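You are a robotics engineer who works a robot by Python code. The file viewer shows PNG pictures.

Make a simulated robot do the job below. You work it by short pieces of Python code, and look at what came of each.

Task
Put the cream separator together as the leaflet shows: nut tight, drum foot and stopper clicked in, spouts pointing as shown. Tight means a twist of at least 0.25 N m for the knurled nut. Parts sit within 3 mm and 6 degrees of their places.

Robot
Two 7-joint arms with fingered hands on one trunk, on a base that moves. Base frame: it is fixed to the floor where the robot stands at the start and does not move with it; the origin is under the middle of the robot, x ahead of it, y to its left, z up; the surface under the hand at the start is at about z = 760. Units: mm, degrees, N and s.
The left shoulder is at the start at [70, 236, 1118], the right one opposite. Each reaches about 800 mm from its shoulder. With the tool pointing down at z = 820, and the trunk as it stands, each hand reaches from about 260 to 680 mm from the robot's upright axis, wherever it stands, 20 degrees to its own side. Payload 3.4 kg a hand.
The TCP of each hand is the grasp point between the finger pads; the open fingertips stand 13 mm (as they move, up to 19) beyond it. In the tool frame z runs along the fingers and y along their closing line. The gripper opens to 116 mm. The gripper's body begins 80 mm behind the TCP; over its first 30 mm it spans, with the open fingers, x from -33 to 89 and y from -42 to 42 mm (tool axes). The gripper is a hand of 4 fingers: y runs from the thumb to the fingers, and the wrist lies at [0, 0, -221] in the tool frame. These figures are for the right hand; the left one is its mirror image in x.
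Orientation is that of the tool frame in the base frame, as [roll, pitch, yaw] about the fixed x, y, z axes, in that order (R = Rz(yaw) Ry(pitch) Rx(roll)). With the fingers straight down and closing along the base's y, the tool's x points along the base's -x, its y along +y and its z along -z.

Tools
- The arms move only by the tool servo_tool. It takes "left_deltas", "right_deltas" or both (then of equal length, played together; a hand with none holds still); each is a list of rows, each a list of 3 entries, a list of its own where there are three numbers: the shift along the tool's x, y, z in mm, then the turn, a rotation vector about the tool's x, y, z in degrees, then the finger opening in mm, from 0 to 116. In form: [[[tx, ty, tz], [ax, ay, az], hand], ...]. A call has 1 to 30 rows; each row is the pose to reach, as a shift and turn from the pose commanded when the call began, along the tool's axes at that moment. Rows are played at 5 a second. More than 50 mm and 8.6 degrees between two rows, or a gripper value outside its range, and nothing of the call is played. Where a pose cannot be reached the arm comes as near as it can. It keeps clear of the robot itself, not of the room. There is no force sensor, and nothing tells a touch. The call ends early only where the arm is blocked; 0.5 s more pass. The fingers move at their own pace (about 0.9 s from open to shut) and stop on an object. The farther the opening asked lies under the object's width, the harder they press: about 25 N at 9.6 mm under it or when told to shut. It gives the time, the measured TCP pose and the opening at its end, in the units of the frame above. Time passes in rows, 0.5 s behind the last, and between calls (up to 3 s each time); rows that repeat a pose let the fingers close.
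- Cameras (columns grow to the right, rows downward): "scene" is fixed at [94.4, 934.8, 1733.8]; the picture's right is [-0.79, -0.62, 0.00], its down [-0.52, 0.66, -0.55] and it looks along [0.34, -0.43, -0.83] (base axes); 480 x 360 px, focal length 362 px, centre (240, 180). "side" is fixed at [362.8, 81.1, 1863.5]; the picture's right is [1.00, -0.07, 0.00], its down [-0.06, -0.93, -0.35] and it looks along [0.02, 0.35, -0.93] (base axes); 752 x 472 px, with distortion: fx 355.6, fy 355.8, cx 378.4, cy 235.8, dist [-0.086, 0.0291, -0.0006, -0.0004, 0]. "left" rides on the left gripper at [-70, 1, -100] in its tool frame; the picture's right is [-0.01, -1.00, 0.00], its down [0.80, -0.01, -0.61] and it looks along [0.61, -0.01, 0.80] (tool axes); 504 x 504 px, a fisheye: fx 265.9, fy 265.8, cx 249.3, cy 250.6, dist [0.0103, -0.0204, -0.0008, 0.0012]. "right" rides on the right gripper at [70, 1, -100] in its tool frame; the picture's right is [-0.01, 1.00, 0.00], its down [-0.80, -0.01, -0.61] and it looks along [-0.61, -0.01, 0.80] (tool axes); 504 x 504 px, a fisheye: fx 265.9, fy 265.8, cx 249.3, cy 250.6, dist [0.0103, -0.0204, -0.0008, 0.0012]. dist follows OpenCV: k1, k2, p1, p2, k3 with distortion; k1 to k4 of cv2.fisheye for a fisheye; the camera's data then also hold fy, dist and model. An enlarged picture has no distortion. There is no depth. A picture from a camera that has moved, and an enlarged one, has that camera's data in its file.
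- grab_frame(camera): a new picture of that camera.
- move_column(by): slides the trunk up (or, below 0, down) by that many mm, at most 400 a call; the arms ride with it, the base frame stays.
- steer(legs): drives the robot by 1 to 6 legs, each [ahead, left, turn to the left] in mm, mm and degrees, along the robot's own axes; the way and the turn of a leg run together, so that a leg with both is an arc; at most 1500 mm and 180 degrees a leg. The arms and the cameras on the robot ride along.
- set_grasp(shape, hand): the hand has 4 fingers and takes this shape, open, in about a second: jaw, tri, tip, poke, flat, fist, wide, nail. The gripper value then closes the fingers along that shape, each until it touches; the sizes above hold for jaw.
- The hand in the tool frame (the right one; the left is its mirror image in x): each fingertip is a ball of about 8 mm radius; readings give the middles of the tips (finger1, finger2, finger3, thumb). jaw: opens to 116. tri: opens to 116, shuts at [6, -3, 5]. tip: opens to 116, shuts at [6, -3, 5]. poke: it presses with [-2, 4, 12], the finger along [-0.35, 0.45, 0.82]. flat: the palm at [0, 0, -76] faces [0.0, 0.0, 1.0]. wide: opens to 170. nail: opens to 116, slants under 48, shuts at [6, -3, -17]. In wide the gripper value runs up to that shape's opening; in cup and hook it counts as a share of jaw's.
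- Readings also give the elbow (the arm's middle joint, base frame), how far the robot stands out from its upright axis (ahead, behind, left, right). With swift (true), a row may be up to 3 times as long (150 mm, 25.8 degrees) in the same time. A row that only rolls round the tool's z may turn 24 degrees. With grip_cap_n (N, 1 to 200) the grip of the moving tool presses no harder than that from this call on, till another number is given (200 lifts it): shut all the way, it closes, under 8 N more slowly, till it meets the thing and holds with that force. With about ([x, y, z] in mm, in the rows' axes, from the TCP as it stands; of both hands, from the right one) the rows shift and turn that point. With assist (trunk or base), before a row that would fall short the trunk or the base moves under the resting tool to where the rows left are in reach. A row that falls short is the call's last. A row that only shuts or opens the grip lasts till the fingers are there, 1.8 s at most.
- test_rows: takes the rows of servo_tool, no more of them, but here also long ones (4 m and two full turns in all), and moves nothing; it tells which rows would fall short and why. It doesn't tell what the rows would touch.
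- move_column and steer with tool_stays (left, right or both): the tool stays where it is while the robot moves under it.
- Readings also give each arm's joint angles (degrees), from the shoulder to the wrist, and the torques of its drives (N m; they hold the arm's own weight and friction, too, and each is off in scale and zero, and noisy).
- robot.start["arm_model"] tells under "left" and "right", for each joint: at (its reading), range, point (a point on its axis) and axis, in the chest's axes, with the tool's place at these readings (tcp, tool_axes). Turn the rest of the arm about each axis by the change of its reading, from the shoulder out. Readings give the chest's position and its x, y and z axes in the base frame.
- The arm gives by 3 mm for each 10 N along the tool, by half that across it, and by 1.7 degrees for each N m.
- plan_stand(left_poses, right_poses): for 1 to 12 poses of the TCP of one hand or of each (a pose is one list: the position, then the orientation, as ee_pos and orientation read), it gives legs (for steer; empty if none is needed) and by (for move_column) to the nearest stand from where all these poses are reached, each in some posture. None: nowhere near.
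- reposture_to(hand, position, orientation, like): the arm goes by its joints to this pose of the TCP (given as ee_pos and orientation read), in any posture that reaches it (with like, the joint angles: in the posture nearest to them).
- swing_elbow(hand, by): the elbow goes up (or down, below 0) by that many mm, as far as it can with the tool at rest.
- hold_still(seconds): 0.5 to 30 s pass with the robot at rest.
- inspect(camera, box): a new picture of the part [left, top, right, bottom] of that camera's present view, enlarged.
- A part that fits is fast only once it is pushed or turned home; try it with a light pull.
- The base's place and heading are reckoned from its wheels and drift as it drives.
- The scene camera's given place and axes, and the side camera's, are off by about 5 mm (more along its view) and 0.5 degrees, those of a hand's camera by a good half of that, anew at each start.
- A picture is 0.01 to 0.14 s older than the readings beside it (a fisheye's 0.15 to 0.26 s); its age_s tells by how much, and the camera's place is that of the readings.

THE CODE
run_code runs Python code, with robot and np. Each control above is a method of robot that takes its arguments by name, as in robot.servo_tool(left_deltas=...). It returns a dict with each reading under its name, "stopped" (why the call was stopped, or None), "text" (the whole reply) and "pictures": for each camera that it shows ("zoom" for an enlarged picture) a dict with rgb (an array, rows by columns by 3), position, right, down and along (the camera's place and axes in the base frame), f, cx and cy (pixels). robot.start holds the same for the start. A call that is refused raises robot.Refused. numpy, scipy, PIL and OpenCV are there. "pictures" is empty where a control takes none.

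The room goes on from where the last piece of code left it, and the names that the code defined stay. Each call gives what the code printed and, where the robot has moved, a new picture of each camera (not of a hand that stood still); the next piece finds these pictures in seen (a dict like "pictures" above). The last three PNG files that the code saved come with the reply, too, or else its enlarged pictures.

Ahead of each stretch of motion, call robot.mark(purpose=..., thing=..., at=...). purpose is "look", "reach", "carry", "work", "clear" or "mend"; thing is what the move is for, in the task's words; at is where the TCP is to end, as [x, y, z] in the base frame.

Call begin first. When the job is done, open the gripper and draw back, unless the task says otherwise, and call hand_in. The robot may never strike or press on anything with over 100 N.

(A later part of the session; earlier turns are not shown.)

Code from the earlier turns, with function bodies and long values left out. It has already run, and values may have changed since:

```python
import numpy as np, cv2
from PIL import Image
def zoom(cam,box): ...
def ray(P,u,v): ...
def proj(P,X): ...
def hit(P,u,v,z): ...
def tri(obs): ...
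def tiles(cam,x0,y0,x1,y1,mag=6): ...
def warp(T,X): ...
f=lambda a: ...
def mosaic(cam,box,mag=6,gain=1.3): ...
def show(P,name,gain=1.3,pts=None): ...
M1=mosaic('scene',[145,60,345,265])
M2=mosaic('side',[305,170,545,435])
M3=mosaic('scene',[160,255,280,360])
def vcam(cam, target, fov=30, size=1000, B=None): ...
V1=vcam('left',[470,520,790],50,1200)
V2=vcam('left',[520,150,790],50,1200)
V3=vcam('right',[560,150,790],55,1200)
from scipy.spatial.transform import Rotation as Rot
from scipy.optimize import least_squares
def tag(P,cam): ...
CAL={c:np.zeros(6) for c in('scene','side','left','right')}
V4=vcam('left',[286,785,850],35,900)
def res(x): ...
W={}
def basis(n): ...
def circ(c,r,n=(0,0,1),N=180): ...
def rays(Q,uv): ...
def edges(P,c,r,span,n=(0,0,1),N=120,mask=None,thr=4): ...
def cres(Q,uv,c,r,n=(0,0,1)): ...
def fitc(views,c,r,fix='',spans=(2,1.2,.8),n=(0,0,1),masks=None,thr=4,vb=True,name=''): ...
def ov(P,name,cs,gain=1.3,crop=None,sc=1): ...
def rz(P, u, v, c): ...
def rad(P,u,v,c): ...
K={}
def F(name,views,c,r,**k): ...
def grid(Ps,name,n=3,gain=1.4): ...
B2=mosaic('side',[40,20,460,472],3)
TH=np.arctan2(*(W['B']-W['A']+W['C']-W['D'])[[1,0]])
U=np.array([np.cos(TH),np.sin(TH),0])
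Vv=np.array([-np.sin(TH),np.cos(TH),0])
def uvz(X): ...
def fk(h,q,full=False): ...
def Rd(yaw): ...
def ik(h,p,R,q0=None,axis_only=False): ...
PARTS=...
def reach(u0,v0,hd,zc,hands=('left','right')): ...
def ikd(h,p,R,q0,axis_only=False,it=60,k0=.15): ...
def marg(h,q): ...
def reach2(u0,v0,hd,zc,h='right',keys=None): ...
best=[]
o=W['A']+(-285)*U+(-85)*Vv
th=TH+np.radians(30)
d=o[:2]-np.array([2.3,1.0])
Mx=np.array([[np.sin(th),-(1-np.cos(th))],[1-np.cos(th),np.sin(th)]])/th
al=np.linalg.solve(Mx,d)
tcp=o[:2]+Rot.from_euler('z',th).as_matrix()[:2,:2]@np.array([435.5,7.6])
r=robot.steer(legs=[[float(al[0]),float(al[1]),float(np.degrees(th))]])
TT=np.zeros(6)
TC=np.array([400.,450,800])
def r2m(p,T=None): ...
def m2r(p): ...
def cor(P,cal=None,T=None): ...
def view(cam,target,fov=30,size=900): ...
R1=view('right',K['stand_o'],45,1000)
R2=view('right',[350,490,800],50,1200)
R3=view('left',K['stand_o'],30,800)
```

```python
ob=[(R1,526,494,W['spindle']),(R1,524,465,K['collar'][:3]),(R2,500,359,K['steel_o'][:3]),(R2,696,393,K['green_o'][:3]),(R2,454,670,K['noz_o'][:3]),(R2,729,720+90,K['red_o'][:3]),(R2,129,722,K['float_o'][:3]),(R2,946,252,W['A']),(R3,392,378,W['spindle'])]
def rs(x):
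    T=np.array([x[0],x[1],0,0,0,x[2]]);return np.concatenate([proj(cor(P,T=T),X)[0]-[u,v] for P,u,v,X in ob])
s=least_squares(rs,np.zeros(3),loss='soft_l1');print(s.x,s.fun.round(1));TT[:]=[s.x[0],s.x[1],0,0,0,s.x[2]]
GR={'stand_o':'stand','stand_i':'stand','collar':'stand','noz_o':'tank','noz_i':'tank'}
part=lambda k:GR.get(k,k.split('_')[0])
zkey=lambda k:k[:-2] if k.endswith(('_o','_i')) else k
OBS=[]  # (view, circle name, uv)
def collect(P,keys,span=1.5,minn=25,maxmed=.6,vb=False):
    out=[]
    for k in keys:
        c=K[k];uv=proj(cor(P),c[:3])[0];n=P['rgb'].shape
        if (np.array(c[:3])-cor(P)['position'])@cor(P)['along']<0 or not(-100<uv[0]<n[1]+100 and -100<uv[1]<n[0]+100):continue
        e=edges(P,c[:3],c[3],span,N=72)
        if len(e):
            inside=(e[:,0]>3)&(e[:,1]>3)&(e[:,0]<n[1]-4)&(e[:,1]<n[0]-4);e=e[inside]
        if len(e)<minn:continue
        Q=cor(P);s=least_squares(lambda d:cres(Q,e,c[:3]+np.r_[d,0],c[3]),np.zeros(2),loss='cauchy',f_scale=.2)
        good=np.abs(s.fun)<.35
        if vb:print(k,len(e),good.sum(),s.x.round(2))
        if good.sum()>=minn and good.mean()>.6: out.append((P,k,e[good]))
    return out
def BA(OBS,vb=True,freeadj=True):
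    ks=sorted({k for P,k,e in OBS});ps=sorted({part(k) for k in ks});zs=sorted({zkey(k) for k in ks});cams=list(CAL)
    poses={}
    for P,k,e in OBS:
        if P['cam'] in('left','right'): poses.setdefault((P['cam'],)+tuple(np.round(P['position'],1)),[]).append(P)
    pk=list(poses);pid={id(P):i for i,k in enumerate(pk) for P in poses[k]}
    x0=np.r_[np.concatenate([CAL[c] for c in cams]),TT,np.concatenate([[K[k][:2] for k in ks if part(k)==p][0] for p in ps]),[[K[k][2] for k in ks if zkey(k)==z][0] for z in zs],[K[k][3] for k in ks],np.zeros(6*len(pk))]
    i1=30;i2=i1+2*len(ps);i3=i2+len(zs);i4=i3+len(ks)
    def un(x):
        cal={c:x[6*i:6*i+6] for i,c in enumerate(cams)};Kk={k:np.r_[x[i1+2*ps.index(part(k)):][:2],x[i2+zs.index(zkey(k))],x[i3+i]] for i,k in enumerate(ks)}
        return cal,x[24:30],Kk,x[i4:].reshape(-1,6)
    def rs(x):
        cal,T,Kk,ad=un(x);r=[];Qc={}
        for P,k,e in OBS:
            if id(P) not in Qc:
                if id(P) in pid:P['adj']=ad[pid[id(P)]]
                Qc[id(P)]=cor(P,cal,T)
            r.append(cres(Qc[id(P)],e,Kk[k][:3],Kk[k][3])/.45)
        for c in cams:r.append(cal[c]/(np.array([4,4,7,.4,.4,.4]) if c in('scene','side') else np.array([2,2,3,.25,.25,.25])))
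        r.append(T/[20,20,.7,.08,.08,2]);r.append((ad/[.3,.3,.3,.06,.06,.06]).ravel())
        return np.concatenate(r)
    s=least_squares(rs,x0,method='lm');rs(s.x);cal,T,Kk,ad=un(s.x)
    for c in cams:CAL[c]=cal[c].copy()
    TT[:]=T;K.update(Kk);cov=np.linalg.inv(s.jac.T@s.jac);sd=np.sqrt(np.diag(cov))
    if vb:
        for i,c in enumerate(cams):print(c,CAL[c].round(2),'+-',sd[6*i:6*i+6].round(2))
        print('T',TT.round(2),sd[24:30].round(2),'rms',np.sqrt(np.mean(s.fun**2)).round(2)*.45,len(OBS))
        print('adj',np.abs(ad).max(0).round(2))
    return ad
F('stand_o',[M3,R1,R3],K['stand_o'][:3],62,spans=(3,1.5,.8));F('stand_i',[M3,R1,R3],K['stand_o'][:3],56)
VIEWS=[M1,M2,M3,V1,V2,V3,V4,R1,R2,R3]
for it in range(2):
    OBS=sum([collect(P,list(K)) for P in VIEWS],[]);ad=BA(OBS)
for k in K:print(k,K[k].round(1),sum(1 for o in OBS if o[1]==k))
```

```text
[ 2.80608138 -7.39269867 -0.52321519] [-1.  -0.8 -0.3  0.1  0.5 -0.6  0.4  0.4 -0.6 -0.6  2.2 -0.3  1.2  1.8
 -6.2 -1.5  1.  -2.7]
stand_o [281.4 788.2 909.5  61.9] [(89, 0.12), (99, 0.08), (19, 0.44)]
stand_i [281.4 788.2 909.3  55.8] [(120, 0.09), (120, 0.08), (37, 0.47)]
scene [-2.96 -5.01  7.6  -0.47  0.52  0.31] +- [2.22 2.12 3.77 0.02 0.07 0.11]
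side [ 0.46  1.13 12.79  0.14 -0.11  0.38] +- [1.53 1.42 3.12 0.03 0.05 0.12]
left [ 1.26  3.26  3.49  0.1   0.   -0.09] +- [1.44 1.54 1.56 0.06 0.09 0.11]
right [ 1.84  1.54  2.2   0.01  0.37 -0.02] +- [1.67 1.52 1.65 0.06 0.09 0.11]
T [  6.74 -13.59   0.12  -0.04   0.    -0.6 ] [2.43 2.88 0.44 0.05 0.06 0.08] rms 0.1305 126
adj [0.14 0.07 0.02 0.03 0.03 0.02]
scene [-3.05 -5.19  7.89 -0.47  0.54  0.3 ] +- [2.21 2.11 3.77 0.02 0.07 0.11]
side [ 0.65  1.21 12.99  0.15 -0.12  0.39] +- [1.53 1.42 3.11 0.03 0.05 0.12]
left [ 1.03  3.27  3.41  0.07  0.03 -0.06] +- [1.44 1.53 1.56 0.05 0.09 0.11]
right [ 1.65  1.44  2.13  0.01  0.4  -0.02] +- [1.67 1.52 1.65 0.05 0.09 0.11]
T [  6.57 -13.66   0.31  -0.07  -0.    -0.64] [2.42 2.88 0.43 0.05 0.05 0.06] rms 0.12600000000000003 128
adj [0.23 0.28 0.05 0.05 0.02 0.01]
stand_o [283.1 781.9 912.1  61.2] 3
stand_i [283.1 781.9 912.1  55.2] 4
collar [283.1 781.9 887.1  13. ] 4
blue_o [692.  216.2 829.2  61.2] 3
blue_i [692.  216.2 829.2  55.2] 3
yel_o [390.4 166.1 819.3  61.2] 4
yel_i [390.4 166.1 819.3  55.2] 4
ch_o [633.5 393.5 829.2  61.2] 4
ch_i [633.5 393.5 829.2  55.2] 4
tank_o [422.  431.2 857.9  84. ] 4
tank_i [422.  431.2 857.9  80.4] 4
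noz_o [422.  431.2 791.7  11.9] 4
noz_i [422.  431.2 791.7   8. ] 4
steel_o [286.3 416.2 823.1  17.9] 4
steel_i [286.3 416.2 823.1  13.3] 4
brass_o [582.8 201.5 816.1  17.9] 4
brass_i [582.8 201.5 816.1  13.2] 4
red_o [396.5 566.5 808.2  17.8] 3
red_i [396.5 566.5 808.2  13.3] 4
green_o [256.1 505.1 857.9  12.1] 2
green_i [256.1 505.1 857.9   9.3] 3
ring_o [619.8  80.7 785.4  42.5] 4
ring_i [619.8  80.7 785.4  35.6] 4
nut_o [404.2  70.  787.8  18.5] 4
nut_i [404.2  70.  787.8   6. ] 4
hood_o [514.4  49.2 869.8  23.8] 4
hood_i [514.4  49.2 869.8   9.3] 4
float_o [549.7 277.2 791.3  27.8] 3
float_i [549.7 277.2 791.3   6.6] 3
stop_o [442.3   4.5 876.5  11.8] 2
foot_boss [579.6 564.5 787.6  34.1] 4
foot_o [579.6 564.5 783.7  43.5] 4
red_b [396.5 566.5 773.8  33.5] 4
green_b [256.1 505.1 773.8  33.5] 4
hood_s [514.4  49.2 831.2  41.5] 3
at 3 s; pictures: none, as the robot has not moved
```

```python
def BA(OBS,vb=True):
    ks=sorted({k for P,k,e in OBS});ps=sorted({part(k) for k in ks});zs=sorted({zkey(k) for k in ks});cams=list(CAL)
    poses={}
    for P,k,e in OBS:
        if P['cam'] in('left','right'): poses.setdefault((P['cam'],)+tuple(np.round(P['position'],1)),[]).append(P)
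    pk=list(poses);pid={id(P):i for i,k in enumerate(pk) for P in poses[k]}
    x0=np.r_[np.concatenate([CAL[c] for c in cams]),TT,np.concatenate([[K[k][:2] for k in ks if part(k)==p][0] for p in ps]),[[K[k][2] for k in ks if zkey(k)==z][0] for z in zs],[K[k][3] for k in ks],np.zeros(6*len(pk))]
    i1=30;i2=i1+2*len(ps);i3=i2+len(zs);i4=i3+len(ks)
    ix={k:[i1+2*ps.index(part(k)),i1+2*ps.index(part(k))+1,i2+zs.index(zkey(k)),i3+i] for i,k in enumerate(ks)}
    D0=[np.linalg.norm(cor(P)['position']-K[k][:3]) for P,k,e in OBS];OB=[(P,k,e[::2]) for P,k,e in OBS]
    def un(x): return {c:x[6*i:6*i+6] for i,c in enumerate(cams)},x[24:30],{k:x[ix[k]] for k in ks},x[i4:].reshape(-1,6)
    def rs(x):
        cal,T,Kk,ad=un(x);r=[];Qc={}
        for (P,k,e),d0 in zip(OB,D0):
            if id(P) not in Qc:
                if id(P) in pid:P['adj']=ad[pid[id(P)]].copy()
                Qc[id(P)]=cor(P,cal,T)
            Q=Qc[id(P)];r.append(cres(Q,e,Kk[k][:3],Kk[k][3])/.35*d0/np.linalg.norm(Q['position']-Kk[k][:3]))
        for c in cams:r.append(cal[c]/(np.array([4,4,7,.4,.4,.4]) if c in('scene','side') else np.array([2,2,3,.25,.25,.25])))
        r.append(T/[20,20,.7,.08,.08,2]);r.append((ad/[.3,.3,.3,.06,.06,.06]).ravel())
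        for f_ in EXTRA:r.append(f_(cal))
        return np.concatenate(r)
    s=least_squares(rs,x0,method='lm');rs(s.x);cal,T,Kk,ad=un(s.x)
    for c in cams:CAL[c]=cal[c].copy()
    TT[:]=T;K.update(Kk);sd=np.sqrt(np.diag(np.linalg.inv(s.jac.T@s.jac)))
    if vb:
        for i,c in enumerate(cams):print(c,CAL[c].round(2),'+-',sd[6*i:6*i+6].round(2))
        print('T',TT.round(2),sd[24:30].round(2),'rms %.2f'%(np.sqrt(np.mean(s.fun**2))*.35),len(OBS),'adj',np.abs(ad).max(0).round(2))
    return ad
EXTRA=[]
ad=BA(OBS)
def pk():
    print('; '.join(f'{k} {K[k].round(1).tolist()}' for k in K if not k.endswith('_i')))
pk()
robot.mark(purpose='reach',thing='drum foot',at=[215.,708.,1135.])
r=robot.move_column(by=100,tool_stays='both');print(r['text']);LAST=r
```

```text
scene [-5.17 -1.34 -1.06 -0.48  0.53  0.29] +- [2.23 2.12 3.79 0.02 0.07 0.11]
side [ 0.69  0.65  5.99  0.15 -0.13  0.38] +- [1.54 1.43 3.13 0.03 0.06 0.12]
left [-0.56  2.56  3.27  0.07  0.04 -0.07] +- [1.44 1.54 1.56 0.06 0.09 0.11]
right [-1.14  1.13  2.41  0.01  0.41 -0.03] +- [1.67 1.52 1.65 0.06 0.09 0.11]
T [ 2.09 -7.31  0.33 -0.08 -0.   -0.64] [2.43 2.89 0.44 0.05 0.05 0.06] rms 0.13 128 adj [0.23 0.29 0.04 0.04 0.02 0.02]
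stand_o [281.8, 788.0, 908.0, 61.9]; collar [281.8, 788.0, 882.7, 13.1]; blue_o [695.6, 215.8, 824.2, 61.9]; yel_o [390.5, 165.1, 814.2, 61.9]; ch_o [636.4, 395.1, 824.2, 62.0]; tank_o [422.4, 433.2, 853.2, 84.9]; noz_o [422.4, 433.2, 786.2, 12.0]; steel_o [285.2, 418.1, 818.0, 18.1]; brass_o [585.1, 200.9, 810.9, 18.1]; red_o [396.5, 570.0, 802.9, 18.0]; green_o [254.6, 507.9, 853.2, 12.2]; ring_o [622.5, 78.8, 779.9, 43.0]; nut_o [404.5, 67.9, 782.2, 18.7]; hood_o [516.0, 46.9, 865.2, 24.1]; float_o [551.6, 277.5, 785.9, 28.1]; stop_o [443.0, 1.6, 872.0, 12.0]; foot_boss [581.8, 568.2, 782.1, 34.5]; foot_o [581.8, 568.2, 778.1, 44.0]; red_b [396.5, 570.0, 768.1, 33.9]; green_b [254.6, 507.9, 768.1, 33.9]; hood_s [516.0, 46.9, 826.2, 41.9]
time_s: 5.4
left_ee_pos: [-118.9, 908.9, 1139.2]
left_orientation: [-180.0, -0.1, -130.3]
left_grip_width: 116.0
left_shape: jaw
left_fingertips: [[-18.7, 66.2, 4.9], [18.6, 65.5, 5.6], [19.6, -65.8, 5.0], [-19.3, -66.0, 5.5]]
left_joint angles: [4.1, 105.9, 13.6, 112.5, 111.7, -99.7, 115.8]
left_joint torques: [6.55, 10.55, 4.3, -1.67, -0.21, 0.19, 0.02]
left_elbow: [-377.9, 758.8, 1301.1]
right_ee_pos: [214.6, 708.1, 1135.0]
right_orientation: [-179.9, -0.1, -130.3]
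right_grip_width: 115.7
right_shape: jaw
right_fingertips: [[19.5, 65.6, 4.8], [-19.8, 66.7, 4.9], [-18.9, -66.1, 4.8], [19.4, -66.4, 5.3]]
right_joint angles: [99.8, 12.5, -77.0, 86.3, 98.9, -105.5, -13.9]
right_joint torques: [11.46, 0.92, 6.79, -0.04, 0.01, 0.06, 0.02]
right_elbow: [360.4, 452.7, 1272.3]
trunk travel left (down, up): [-725.0, 215.0]
robot x, y, heading: [-61.4, 368.3, 49.7]
stands out: [481.0, 263.0, 570.0, 331.0]
chest position: [-60.7, 370.3, 1218.7]
chest axes: [[0.6468, 0.7626, -0.0024], [-0.7626, 0.6468, -0.0015], [0.0004, 0.0028, 1.0]]
at 5 s; pictures: scene, side
```

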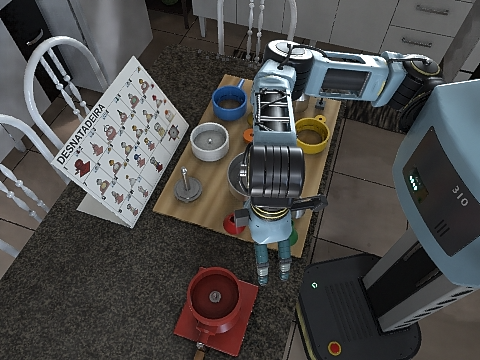

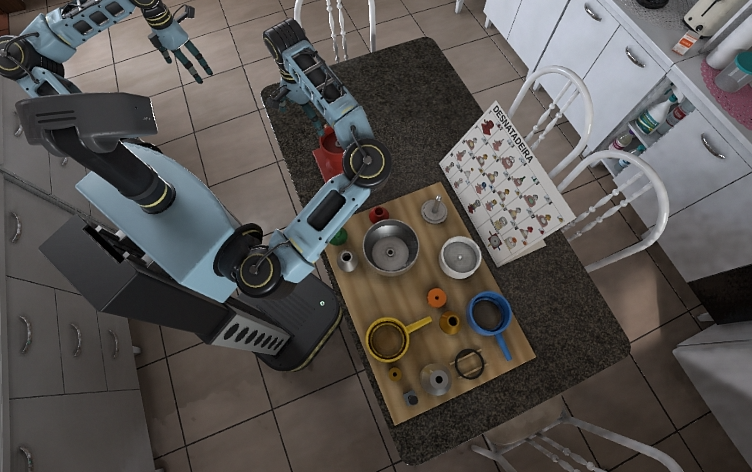

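```python
def pose(r=None,h='right'):
    r=r or LAST;return np.array(r[h+'_ee_pos'],float),Rot.from_euler('xyz',r[h+'_orientation'],degrees=True).as_matrix()
def mpose(r=None,h='right'):
    p,R=pose(r,h);return r2m(p),Rot.from_rotvec(np.radians(TT[3:])).as_matrix()@R
def sph(P,c,r):
    o=cor(P)['position'];d=c-o;L=np.linalg.norm(d);d/=L;return np.r_[c-d*r*r/L,r*np.sqrt(1-r*r/L/L),d]
p,R=mpose();ims=[];TV=[]
for t in[[19,66,5],[-19,66,5],[-19,-66,5],[19,-66,5]]:
    c=p+R@t;P=view('right',c,20,600);P['tip']=np.array(t,float);P['pose']=(p,R);TV.append(P);ims.append(ov(P,None,[sph(P,c,8)],1.8))
grid(ims,'a.png',2)
```

```text
at 5 s; pictures: a.png
```

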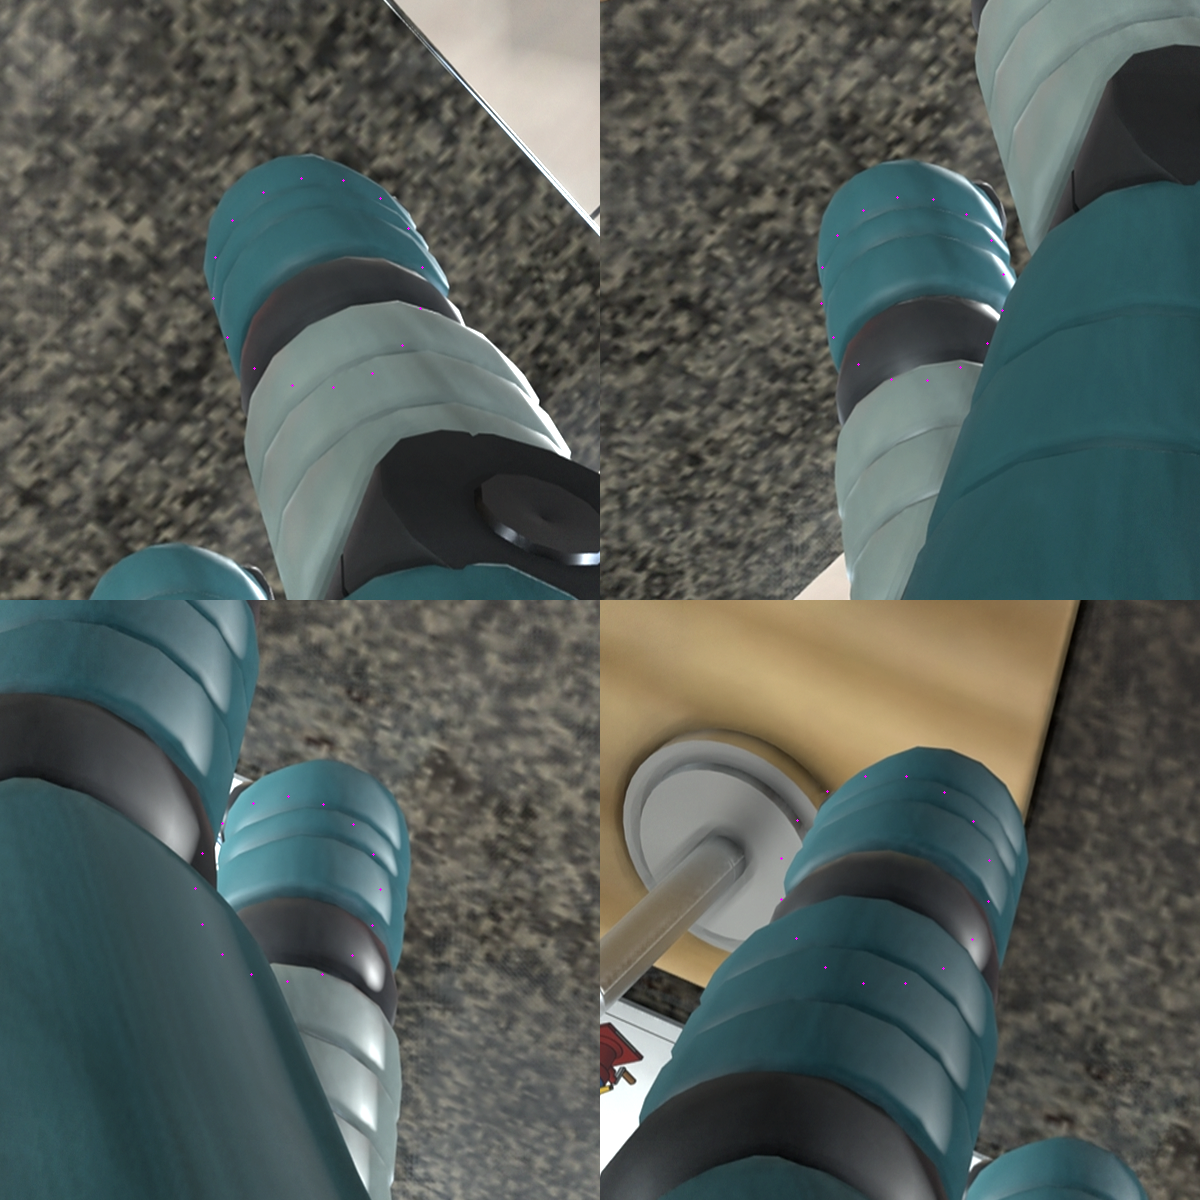

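```python
robot.mark(purpose='reach',thing='drum foot',at=[580.,575.,820.])
r=robot.set_grasp(shape='tri',hand='right');LAST=r
def st(r=None,h='right'):
    r=r or LAST;p,R=mpose(r,h)
    print('t',r['time_s'],'stop',r['stopped'],'map',p.round(1),'rpy',Rot.from_matrix(R).as_euler('xyz',degrees=True).round(1),'w',r[h+'_grip_width'],r[h+'_fingertips'],'q',r[h+'_joint angles'],'chest',r['chest position'])
st()
def chest(p,R):
    A=np.array(LAST['chest axes']).T;o=np.array(LAST['chest position']);return A.T@(m2r(p)-o),A.T@Rot.from_rotvec(np.radians(TT[3:])).as_matrix().T@R
print(fk('right',LAST['right_joint angles'])[0],chest(*mpose())[0])
for k,(c,z) in PARTS.items():
    s=k+': '
    for yaw in(90,135,180,225,270,315,0,45):
        p,R=chest(np.r_[c[:2],z],Rd(yaw));q,e=ikd('right',p,R,LAST['right_joint angles'],it=50);s+=f' {yaw}:'+('X' if e>1.5 else f'{q[6]:.0f}')
    print(s,q.round())
```

```text
t 6.3 stop None map [ 220.   705.  1135.4] rpy [-179.8   -0.2 -130.9] w 115.7 [[19.5, 65.6, 4.8], [-19.8, 66.7, 4.9], [-18.9, -66.1, 4.8], [19.4, -66.4, 5.3]] q [99.9, 12.5, -77.0, 86.3, 98.9, -105.6, -13.9] chest [-60.7, 370.3, 1218.7]
[433.08779544   6.15638095 -81.24547122] [437.42538   9.43716 -82.23912]
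foot:  90:64 135:19 180:-26 225:-71 270:-116 315:-160 0:X 45:X [ 112.   41. -145.  100.   72.  -35. -170.]
ring:  90:0 135:-45 180:-90 225:-135 270:X 315:X 0:-88 45:-133 [ -31.   87.  -18.   55.  -59.   51. -133.]
green:  90:127 135:84 180:39 225:-6 270:-51 315:-96 0:-137 45:X [ 108.   31. -142.  128.   74.  -47. -170.]
steel:  90:116 135:72 180:27 225:-18 270:-62 315:-106 0:-146 45:X [  96.   53. -145.  132.   50.  -51. -170.]
brass:  90:35 135:-10 180:-55 225:-101 270:-146 315:X 0:-58 45:-103 [ -30.   97.  -20.   81.  -71.   42. -103.]
red:  90:97 135:53 180:8 225:-37 270:-82 315:-125 0:-166 45:X [ 102.   28. -145.  104.   77.  -35. -170.]
hood:  90:10 135:-35 180:-80 225:-124 270:-165 315:-86 0:-117 45:-131 [  33.  112.  -98.   89.  -53.   33. -131.]
nut:  90:27 135:-18 180:-63 225:-108 270:-148 315:-112 0:-113 45:-118 [  12.  114.  -96.  110.  -61.    7. -118.]
blue:  90:12 135:-33 180:-78 225:-123 270:-168 315:X 0:X 45:X [ -64.  118.    0.   56.  -24.   43. -130.]
yel:  90:77 135:32 180:-12 225:-57 270:-100 315:-115 0:-116 45:-122 [ -39.  125.  -50.  124.  -32.   -9. -122.]
ch:  90:46 135:1 180:-44 225:-89 270:-134 315:X 0:X 45:-89 [  72.   62. -103.   60.  -82.   61.  -89.]
float:  90:53 135:8 180:-37 225:-82 270:-127 315:X 0:-40 45:-83 [-52. 105.  -0.  92. -77.  37. -83.]
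tank:  90:92 135:47 180:2 225:-43 270:-88 315:-132 0:X 45:X [ 109.   58. -145.  124.   60.  -49. -170.]
stop:  90:-0 135:-45 180:-90 225:-132 270:X 315:-114 0:-121 45:-135 [  45.  132. -108.  103.  -60.   36. -135.]
stand:  90:103 135:58 180:13 225:-32 270:-77 315:-122 0:-167 45:X [  93.    8. -107.   77.   90.  -72. -170.]
standhi:  90:102 135:57 180:12 225:-33 270:-78 315:-123 0:-167 45:X [  96.   10.  -87.   77.   90.  -92. -170.]
at 6 s; pictures: scene, side
```

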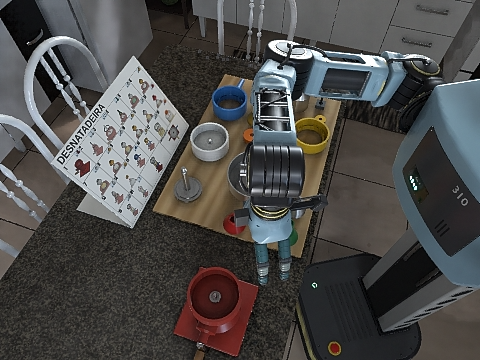

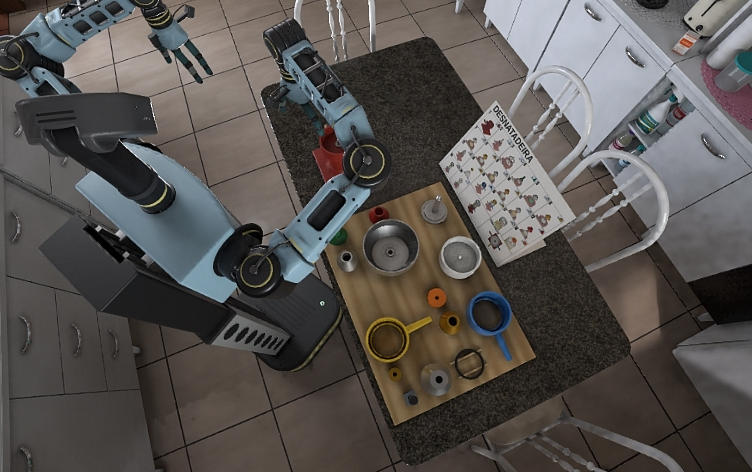

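```python
from scipy.spatial.transform import Slerp
CMD={h:pose(h=h) for h in('left','right')};GW={'left':116.,'right':116.}
def RTm(): return Rot.from_rotvec(np.radians(TT[3:])).as_matrix()
def cmdm(h='right'): return r2m(CMD[h][0]),RTm()@CMD[h][1]
def plan(wps,h='right',rnd=40,ease=True):
    # wps: (p_map, R or yaw or None, grip or None, mm per row)
    p0,R0=cmdm(h);Ps=[p0];Rs=[R0];Gs=[GW[h]];cs=[0.]
    for w in wps:
        p=np.array(w[0],float);R=Rs[-1] if w[1] is None else (Rd(w[1]) if np.isscalar(w[1]) else w[1]);g=Gs[-1] if w[2] is None else w[2];v=w[3] if len(w)>3 else 44
        a=np.degrees(np.linalg.norm(Rot.from_matrix(Rs[-1].T@R).as_rotvec()))
        cs.append(cs[-1]+max(np.linalg.norm(p-Ps[-1])/v,a/7.8,1e-3));Ps.append(p);Rs.append(R);Gs.append(g)
    Ps=np.array(Ps);cs=np.array(cs);sl=Slerp(cs,Rot.from_matrix(np.array(Rs)))
    def pos(s):
        p=np.array([np.interp(s,cs,Ps[:,k]) for k in range(3)])
        for i in range(1,len(cs)-1):
            va=(Ps[i]-Ps[i-1])/(cs[i]-cs[i-1]);vb=(Ps[i+1]-Ps[i])/(cs[i+1]-cs[i]);rr=rnd[i-1] if np.iterable(rnd) else rnd
            d=min(rr/max(np.linalg.norm(va),np.linalg.norm(vb),1e-6),(cs[i]-cs[i-1])/2,(cs[i+1]-cs[i])/2)
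            if d>0 and abs(s-cs[i])<d: p=p+(vb-va)*(d-abs(s-cs[i]))**2/(4*d)
        return p
    L=cs[-1];e=1.0 if(ease and L>2.5) else 0.;n=max(1,int(np.ceil(L+e-1e-6)));t=np.arange(1,n+1)/n*(L+e)
    S=np.where(t<e,t*t/(2*e+1e-9),np.where(t>L,L-(L+e-t)**2/(2*e+1e-9),t-e/2)) if e else t
    return [(pos(s),sl(min(max(s,0),L)).as_matrix(),float(np.interp(s,cs,Gs))) for s in S]
def rows(tr,h='right'):
    p0,R0=CMD[h];out=[]
    for p,R,g in tr:
        out.append([(R0.T@(m2r(p)-p0)).round(3).tolist(),Rot.from_matrix(R0.T@RTm().T@R).as_rotvec(degrees=True).round(3).tolist(),round(float(g),2)])
    return out
def play(tr,h='right',test=False,**k):
    global LAST
    if test:
        r=robot.test_rows(**{h+'_deltas':rows(tr if len(tr)<=30 else tr[::-1][::2][::-1],h)});print(len(tr),'rows:',r['text']);return r
    while tr:
        n=len(tr) if len(tr)<=30 else (len(tr)+1)//2;a,tr=tr[:n],tr[n:]
        r=robot.servo_tool(**{h+'_deltas':rows(a,h)},**k);LAST=r
        p,R,g=a[-1];CMD[h]=(m2r(p),RTm().T@R);GW[h]=g
        if r['stopped']: print('STOPPED',r['stopped'],r['text']);break
    st(h=h);print('   meas-cmd',err(h)[0].round(2),err(h)[1].round(2),'rows',n);return r
def err(h='right'):
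    p,R=mpose(h=h);q,S=cmdm(h);return p-q,Rot.from_matrix(R@S.T).as_rotvec(degrees=True)
def mark(purpose,thing,p): robot.mark(purpose=purpose,thing=thing,at=[round(float(a),1) for a in m2r(p)])
def at(c,z,yaw,off=(0,0)):
    # TCP place that puts the tool-frame point off=(x,y) over c
    R=Rd(yaw) if np.isscalar(yaw) else yaw;return np.r_[np.array(c[:2])-(R@np.r_[off,0])[:2],z]
tg=at(K['foot_o'],935,165,(6,-3))
tr=plan([(tg+[-60,20,70],175,60),(tg,165,40)],rnd=60)
play(tr,test=True)
```

```text
12 rows: every row is in reach
right fingertips at the last pose, as now bent (base frame): [[583.0, 644.0, 930.0], [620.0, 635.0, 930.0], [587.0, 507.0, 930.0], [551.0, 516.0, 930.0]]
at 6 s; pictures: scene, side
```

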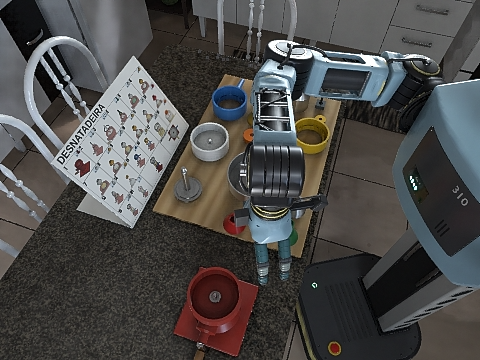

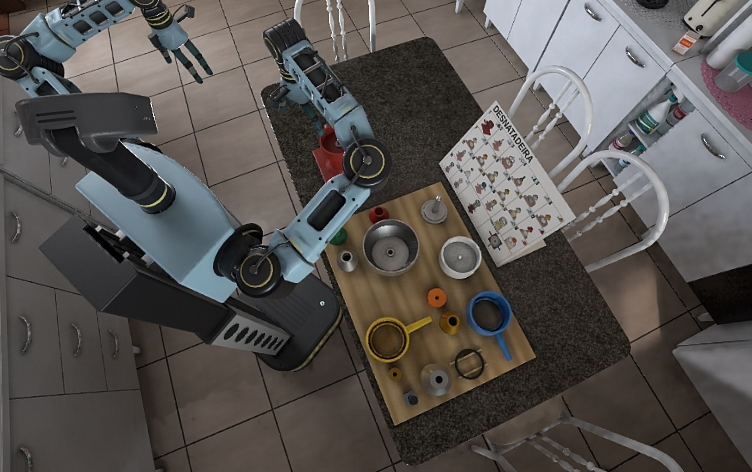

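```python
t_=robot.test_rows(right_deltas=rows(tr));print({k:v for k,v in t_.items() if k not in('pictures',)})
```

```text
{'stopped': None, 'text': 'every row is in reach\nright fingertips at the last pose, as now bent (base frame): [[583.0, 644.0, 930.0], [620.0, 635.0, 930.0], [587.0, 507.0, 930.0], [551.0, 516.0, 930.0]]', 'every row is in reach': '', 'right fingertips at the last pose, as now bent (base frame)': [[583.0, 644.0, 930.0], [620.0, 635.0, 930.0], [587.0, 507.0, 930.0], [551.0, 516.0, 930.0]]}
at 6 s; pictures: scene, side
```

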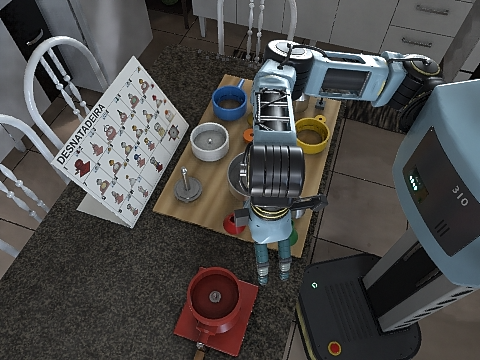

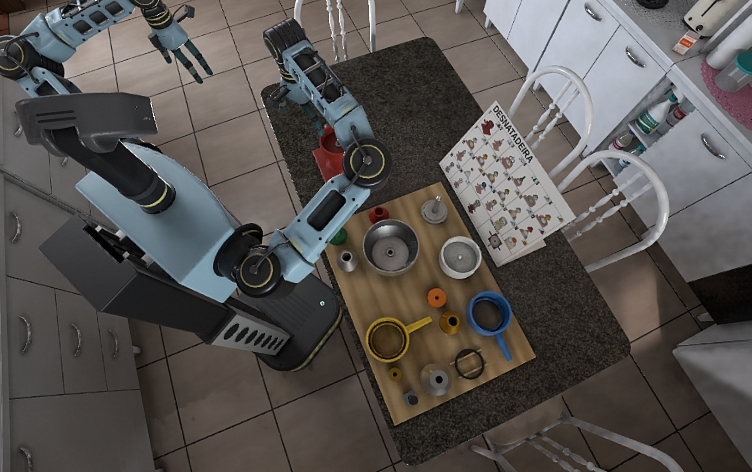

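```python
mark('reach','drum foot',tg);play(tr)
R4=view('right',[560,540,790],75,1300)
ov(R4,'a.png',K.values())
```

```text
t 9.8 stop None map [589.5 567.4 935.1] rpy [ 1.798e+02 -1.000e-01  1.650e+02] w 39.1 [[18.9, 27.7, 4.5], [-19.3, 27.8, 5.7], [-19.2, -27.7, 5.4], [19.4, -28.8, 5.1]] q [82.3, 47.1, -88.8, 63.4, 87.3, -83.3, -9.5] chest [-58.9, 371.0, 1218.2]
   meas-cmd [ 1.12 -2.11  0.07] [ 0.24  0.02 -0.04] rows 12
at 10 s; pictures: scene, right, side, a.png
```

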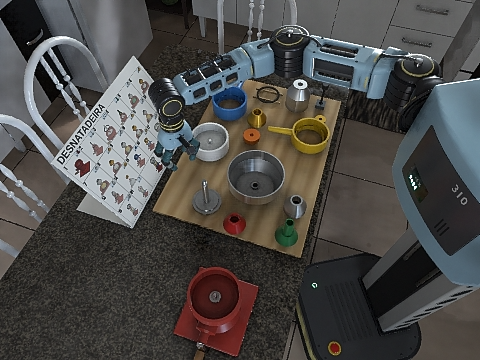

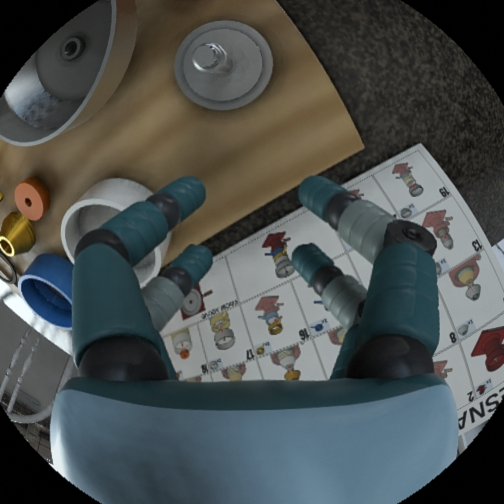

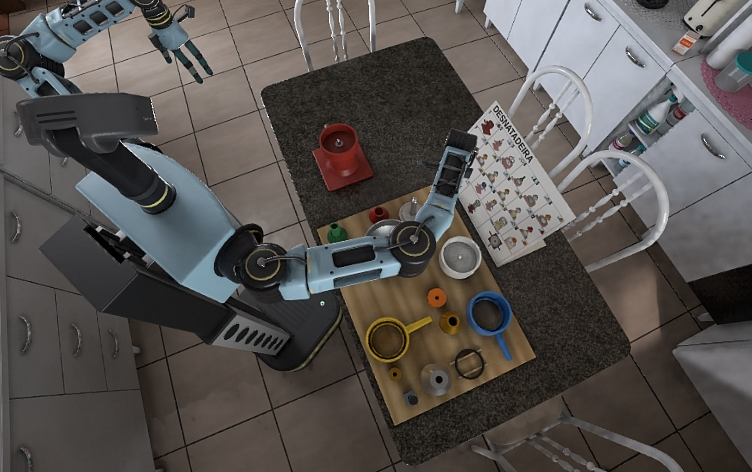

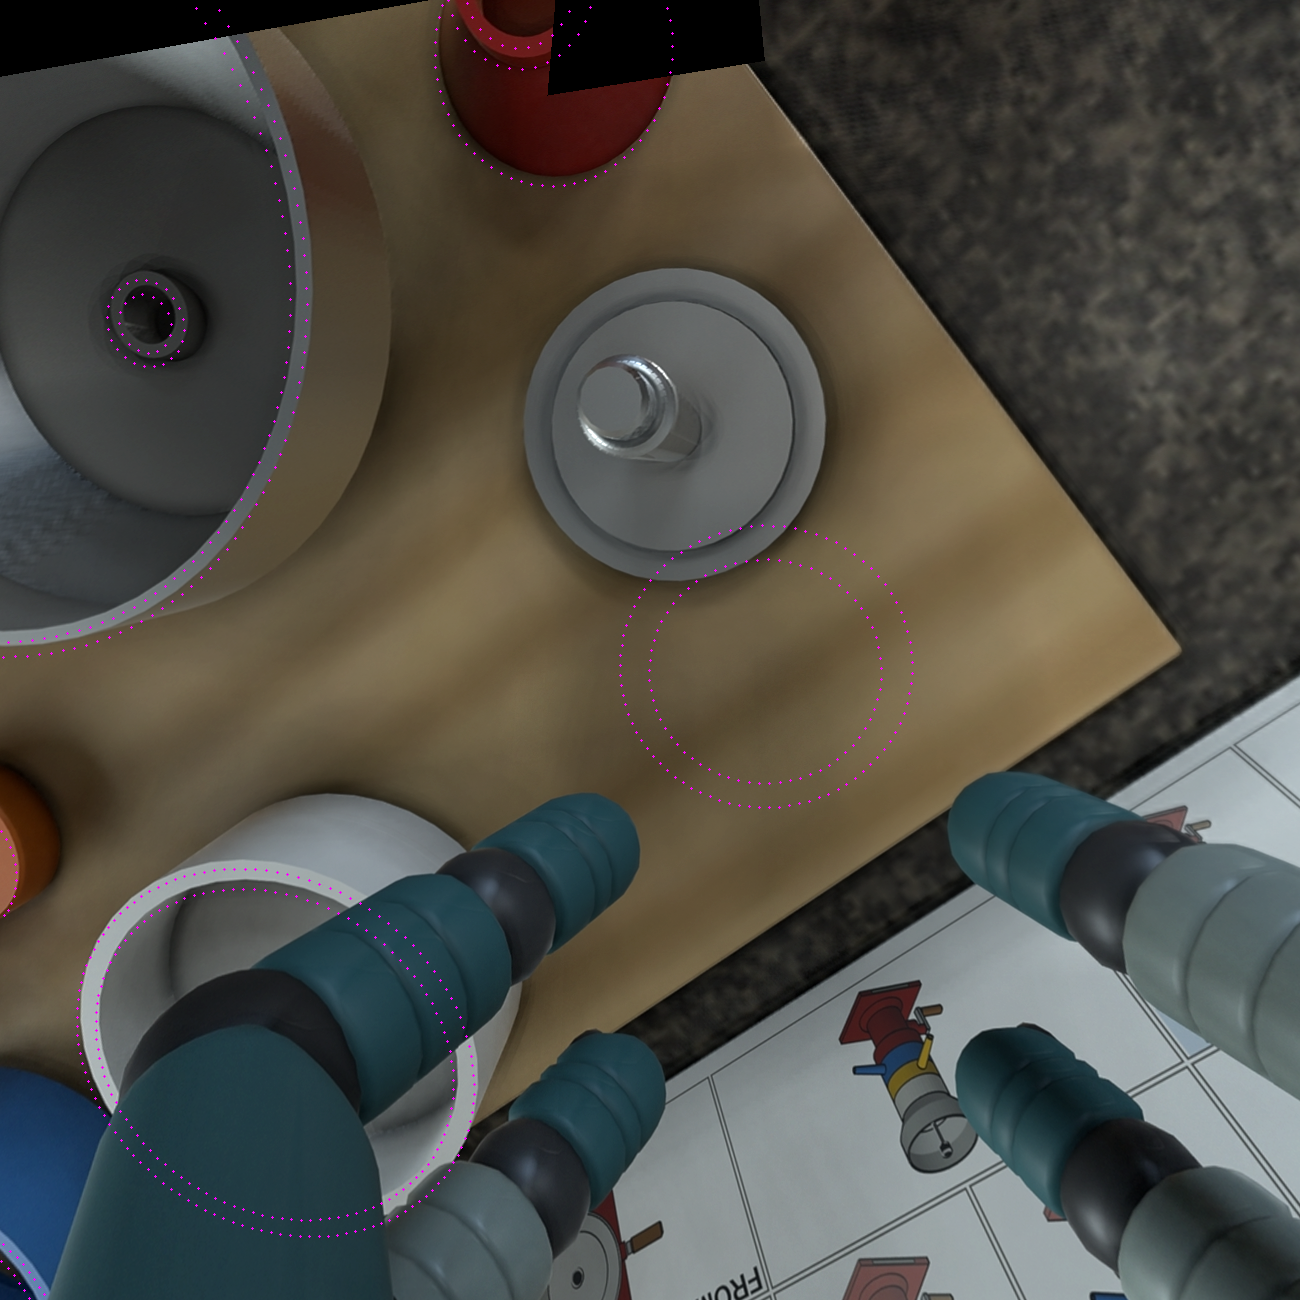

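```python
c=hit(cor(R4),675,425,778);print(c)
N1=mosaic('scene',[145,60,345,265]);tag(N1,'scene');N2=mosaic('side',[300,110,545,435]);tag(N2,'side')
F('foot2_o',[N1,R4],c,44,spans=(4,2,1));F('foot2_boss',[N1,R4],K['foot2_o'][:3]+[0,0,4],34.5)
R5=view('right',[520,330,800],60,1000)
old=['foot_o','foot_boss'];cur=[k for k in K if k not in old]
for P,nm in[(N1,'scene'),(N2,'side')]:
    print(nm);o=collect(P,[k for k in cur if k.endswith('_o')],vb=True)
ov(N1,'a.png',[K[k] for k in cur])
```

```text
[504.24341149 568.15108864 778.        ]
foot2_o [505.4 566.9 781.9  43.2] [(88, 0.3), (120, 0.04)]
foot2_boss [505.5 566.8 786.   33.9] [(87, 0.22), (120, 0.06)]
scene
blue_o 57 49 [-0.06  0.  ]
yel_o 69 67 [ 0.04 -0.04]
ch_o 58 53 [0.01 0.02]
tank_o 72 72 [-0.    0.01]
noz_o 72 71 [-0.03  0.06]
steel_o 71 64 [-0.03  0.05]
brass_o 70 65 [-0.07  0.07]
red_o 60 48 [ 0.04 -0.03]
green_o 60 43 [-0.12 -0.09]
ring_o 67 57 [0.14 0.03]
nut_o 53 45 [ 0.03 -0.03]
hood_o 72 71 [-0.04 -0.08]
float_o 72 66 [-0.12  0.09]
stop_o 57 31 [-0.11 -0.18]
foot2_o 67 30 [ 0.36 -0.09]
side
stand_o 61 54 [-0.14  0.22]
blue_o 71 67 [0.13 0.03]
yel_o 72 60 [0.12 0.01]
ch_o 67 65 [0.12 0.07]
tank_o 29 21 [0.08 0.03]
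brass_o 66 66 [0.12 0.09]
red_o 66 55 [0.06 0.02]
green_o 57 32 [0.13 0.27]
ring_o 72 59 [0.03 0.02]
nut_o 72 69 [-0.01  0.06]
hood_o 69 68 [0.06 0.08]
float_o 64 33 [0.05 0.65]
stop_o 56 56 [-0.02  0.07]
at 10 s; pictures: a.png
```

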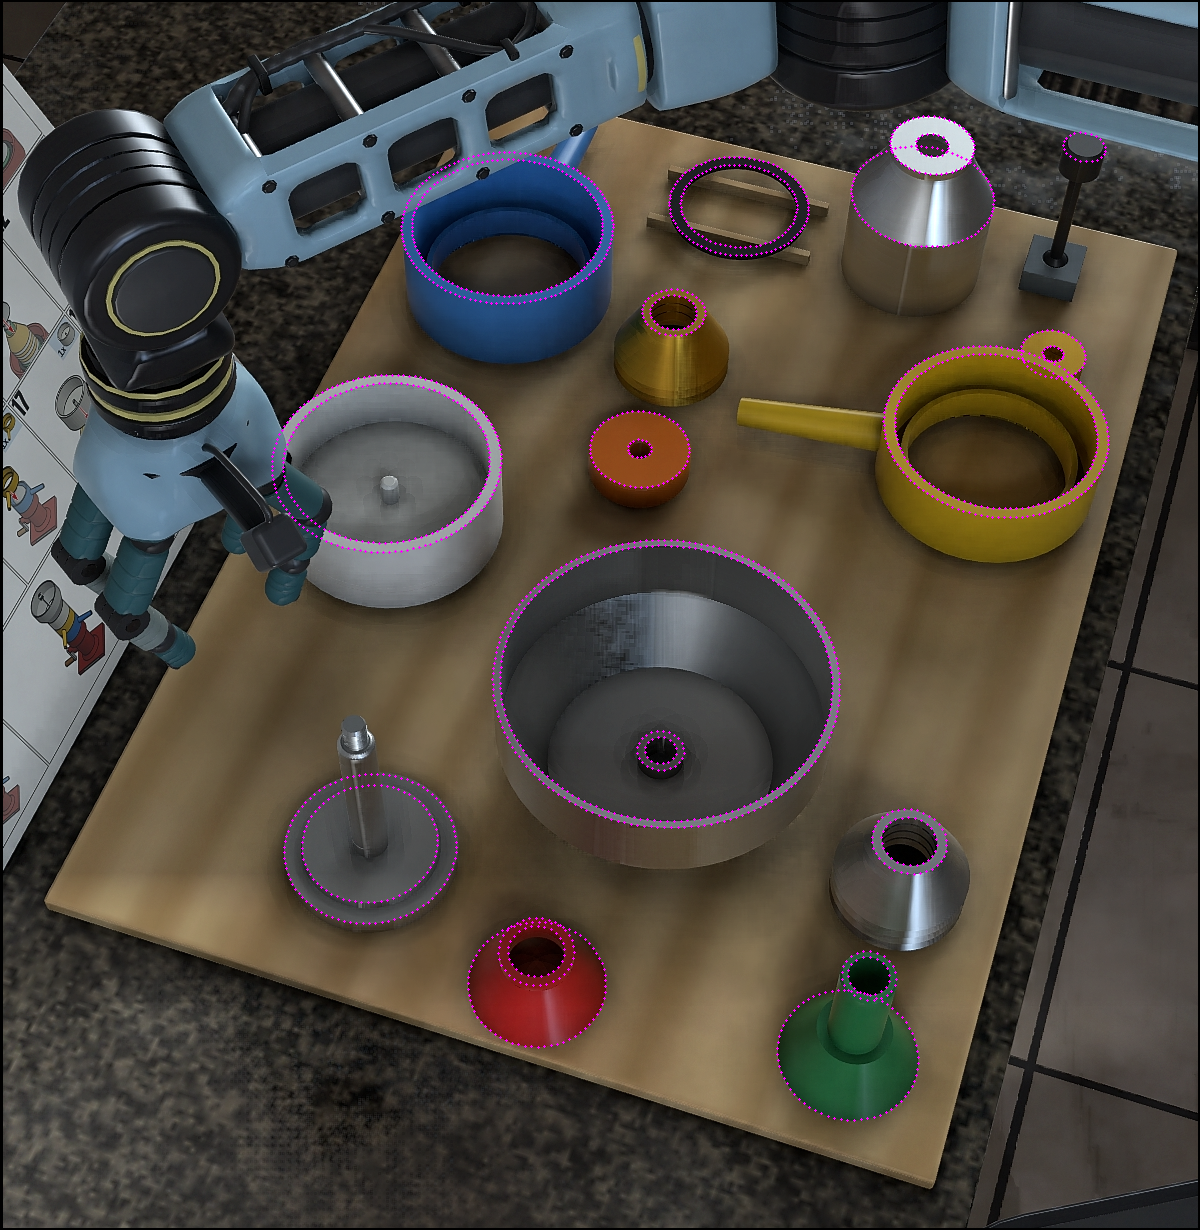

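```python
def lock(P,keys,d0=(0,0,0),spans=(3,2,1.2)):
    P['adj']=np.r_[d0,0,0,0].astype(float);n=P['rgb'].shape
    for sp in spans:
        E=[]
        for k in keys:
            c=K[k];uv=proj(cor(P),c[:3])[0]
            if (c[:3]-cor(P)['position'])@cor(P)['along']<0 or not(-200<uv[0]<n[1]+200 and -200<uv[1]<n[0]+200):continue
            e=edges(P,c[:3],c[3],sp,N=72);e=e[(e>3).all(1)&(e[:,0]<n[1]-4)&(e[:,1]<n[0]-4)]
            if len(e):E.append((c,e))
        def rs(d):
            P['adj'][:3]=d;Q=cor(P);return np.r_[np.concatenate([cres(Q,e,c[:3],c[3]) for c,e in E]),d[2]*.5]
        s=least_squares(rs,P['adj'][:3].copy(),loss='cauchy',f_scale=.3);rs(s.x)
    print('lock',s.x.round(2),np.median(np.abs(s.fun)).round(2),len(s.fun))
F('foot2_o',[N1],np.r_[K['foot2_o'][:2]+[1.5,-1],778.1],44,fix='zr',spans=(4,2,1));K['foot2_boss']=np.r_[K['foot2_o'][:2],782.1,34.5]
print(hit(cor(R4),148,313,786.2)-K['noz_o'][:3],hit(cor(R4),675,425,778.1)-K['foot2_o'][:3])
d0=-(hit(cor(R4),148,313,786.2)-K['noz_o'][:3])
for P in(R4,R5):lock(P,cur,d0)
OBS+=sum([collect(P,cur) for P in(R4,R5,N1,N2)],[])
print([(k) for P,k,e in OBS if P is R4],[(k) for P,k,e in OBS if P is R5])
ad=BA(OBS);print(ad.round(2));pk();st()
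```

```text
foot2_o [507.2 564.8 778.1  44. ] [(112, 0.07)]
[-2.2923391   2.24294714 -0.04251388] [-2.9960729   3.39147875  0.        ]
lock [ 2.12 -1.88  0.6 ] 0.06 515
lock [ 2.15 -1.92  0.51] 0.12 831
['ch_o', 'ch_i', 'noz_o', 'noz_i', 'red_b', 'foot2_o', 'foot2_boss'] ['blue_o', 'blue_i', 'ch_o', 'ch_i', 'tank_o', 'tank_i', 'noz_o', 'noz_i', 'brass_o', 'brass_i', 'ring_o', 'ring_i', 'float_o', 'float_i']
scene [-5.83 -1.04 -0.88 -0.47  0.48  0.22] +- [2.01 1.63 2.09 0.02 0.06 0.08]
side [ 2.02 -0.6   6.97  0.14 -0.15  0.3 ] +- [0.83 1.16 1.68 0.02 0.04 0.09]
left [-1.75  1.52  2.65  0.06  0.07 -0.14] +- [1.16 1.36 1.51 0.05 0.07 0.09]
right [ 0.25  2.5   3.55  0.02  0.46 -0.09] +- [0.64 1.11 1.37 0.04 0.07 0.08]
T [ 3.11 -8.77  0.58 -0.08 -0.03 -0.63] [1.11 1.04 0.39 0.04 0.04 0.05] rms 0.13 206 adj [0.22 0.34 0.22 0.04 0.03 0.02]
[[-0.22 -0.28 -0.03  0.04 -0.03 -0.  ]
 [ 0.18  0.26 -0.07  0.01 -0.03 -0.  ]
 [ 0.05 -0.31 -0.14 -0.01  0.02  0.02]
 [-0.13  0.34  0.03 -0.04 -0.01  0.01]
 [ 0.08 -0.04  0.22 -0.    0.02  0.01]]
stand_o [282.4, 788.9, 908.0, 61.9]; collar [282.4, 788.9, 882.7, 13.1]; blue_o [697.0, 217.5, 824.2, 61.9]; yel_o [392.1, 166.3, 814.2, 61.9]; ch_o [637.6, 396.7, 824.1, 61.9]; tank_o [423.6, 434.4, 853.2, 84.9]; noz_o [423.6, 434.4, 786.2, 12.0]; steel_o [286.4, 419.1, 817.9, 18.1]; brass_o [586.5, 202.5, 810.9, 18.1]; red_o [397.5, 571.2, 802.9, 18.0]; green_o [255.7, 508.8, 853.1, 12.2]; ring_o [624.1, 80.4, 780.0, 43.0]; nut_o [406.2, 69.2, 782.3, 18.7]; hood_o [517.6, 48.4, 865.3, 24.1]; float_o [552.9, 279.0, 786.0, 28.1]; stop_o [444.8, 3.1, 872.1, 12.0]; foot_boss [582.7, 569.5, 782.0, 34.4]; foot_o [582.7, 569.5, 778.1, 44.0]; red_b [397.5, 571.2, 768.1, 33.9]; green_b [255.7, 508.8, 768.0, 33.9]; hood_s [517.6, 48.4, 826.3, 41.9]; foot2_o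 [508.2, 566.0, 777.9, 44.0]; foot2_boss [508.2, 566.0, 782.0, 34.5]
t 9.8 stop None map [590.4 566.  935.4] rpy [ 1.798e+02 -1.000e-01  1.650e+02] w 39.1 [[18.9, 27.7, 4.5], [-19.3, 27.8, 5.7], [-19.2, -27.7, 5.4], [19.4, -28.8, 5.1]] q [82.3, 47.1, -88.8, 63.4, 87.3, -83.3, -9.5] chest [-58.9, 371.0, 1218.2]
at 10 s; pictures: none, as the robot has not moved
```

```python
def toolview(target=(0,0,5),fov=60,size=900,h='right'):
    p,R=mpose(h=h);P=view(h,p+R@np.array(target,float),fov,size);P['tp']=pose(h=h);return P
def tool_of(P):
    p,R=P['tp'];p=r2m(p);R=RTm()@R
    if 'adj' in P:
        a=P['adj'];c=r2m(P['position']);Ra=cv2.Rodrigues(np.radians(a[3:]))[0];p=c+a[:3]+Ra@(p-c);R=Ra@R
    return p,R
TP=toolview((0,0,5),50,1000);p,R=tool_of(TP)
ov(TP,'a.png',[sph(TP,p+R@np.array([x,y,5.]),8) for x in(19,-19) for y in(28,-28)],1.6)
# orthographic-like picture on the plane z_tool=5
g=np.arange(-50,50.01,.125);X=p+np.stack([*np.meshgrid(-g,g,indexing='ij'),np.full((len(g),len(g)),5.)],-1)@R.T
Q=cor(TP);Q['rgb']=TP['rgb'];im=warp([Q],X);im=np.clip(im*1.6,0,255).astype(np.uint8);im[:,400]=255;im[400]=255
Image.fromarray(np.hstack([im,((im.astype(int)+im[:,::-1])//2).astype(np.uint8)])).save('b.png')
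print(rz(N1,354,724,K['foot2_o']),rad(R4,645,403,np.r_[K['foot2_o'][:2],892]))
```

```text
(0.4, 891.3) 5.7
at 10 s; pictures: a.png, b.png
```

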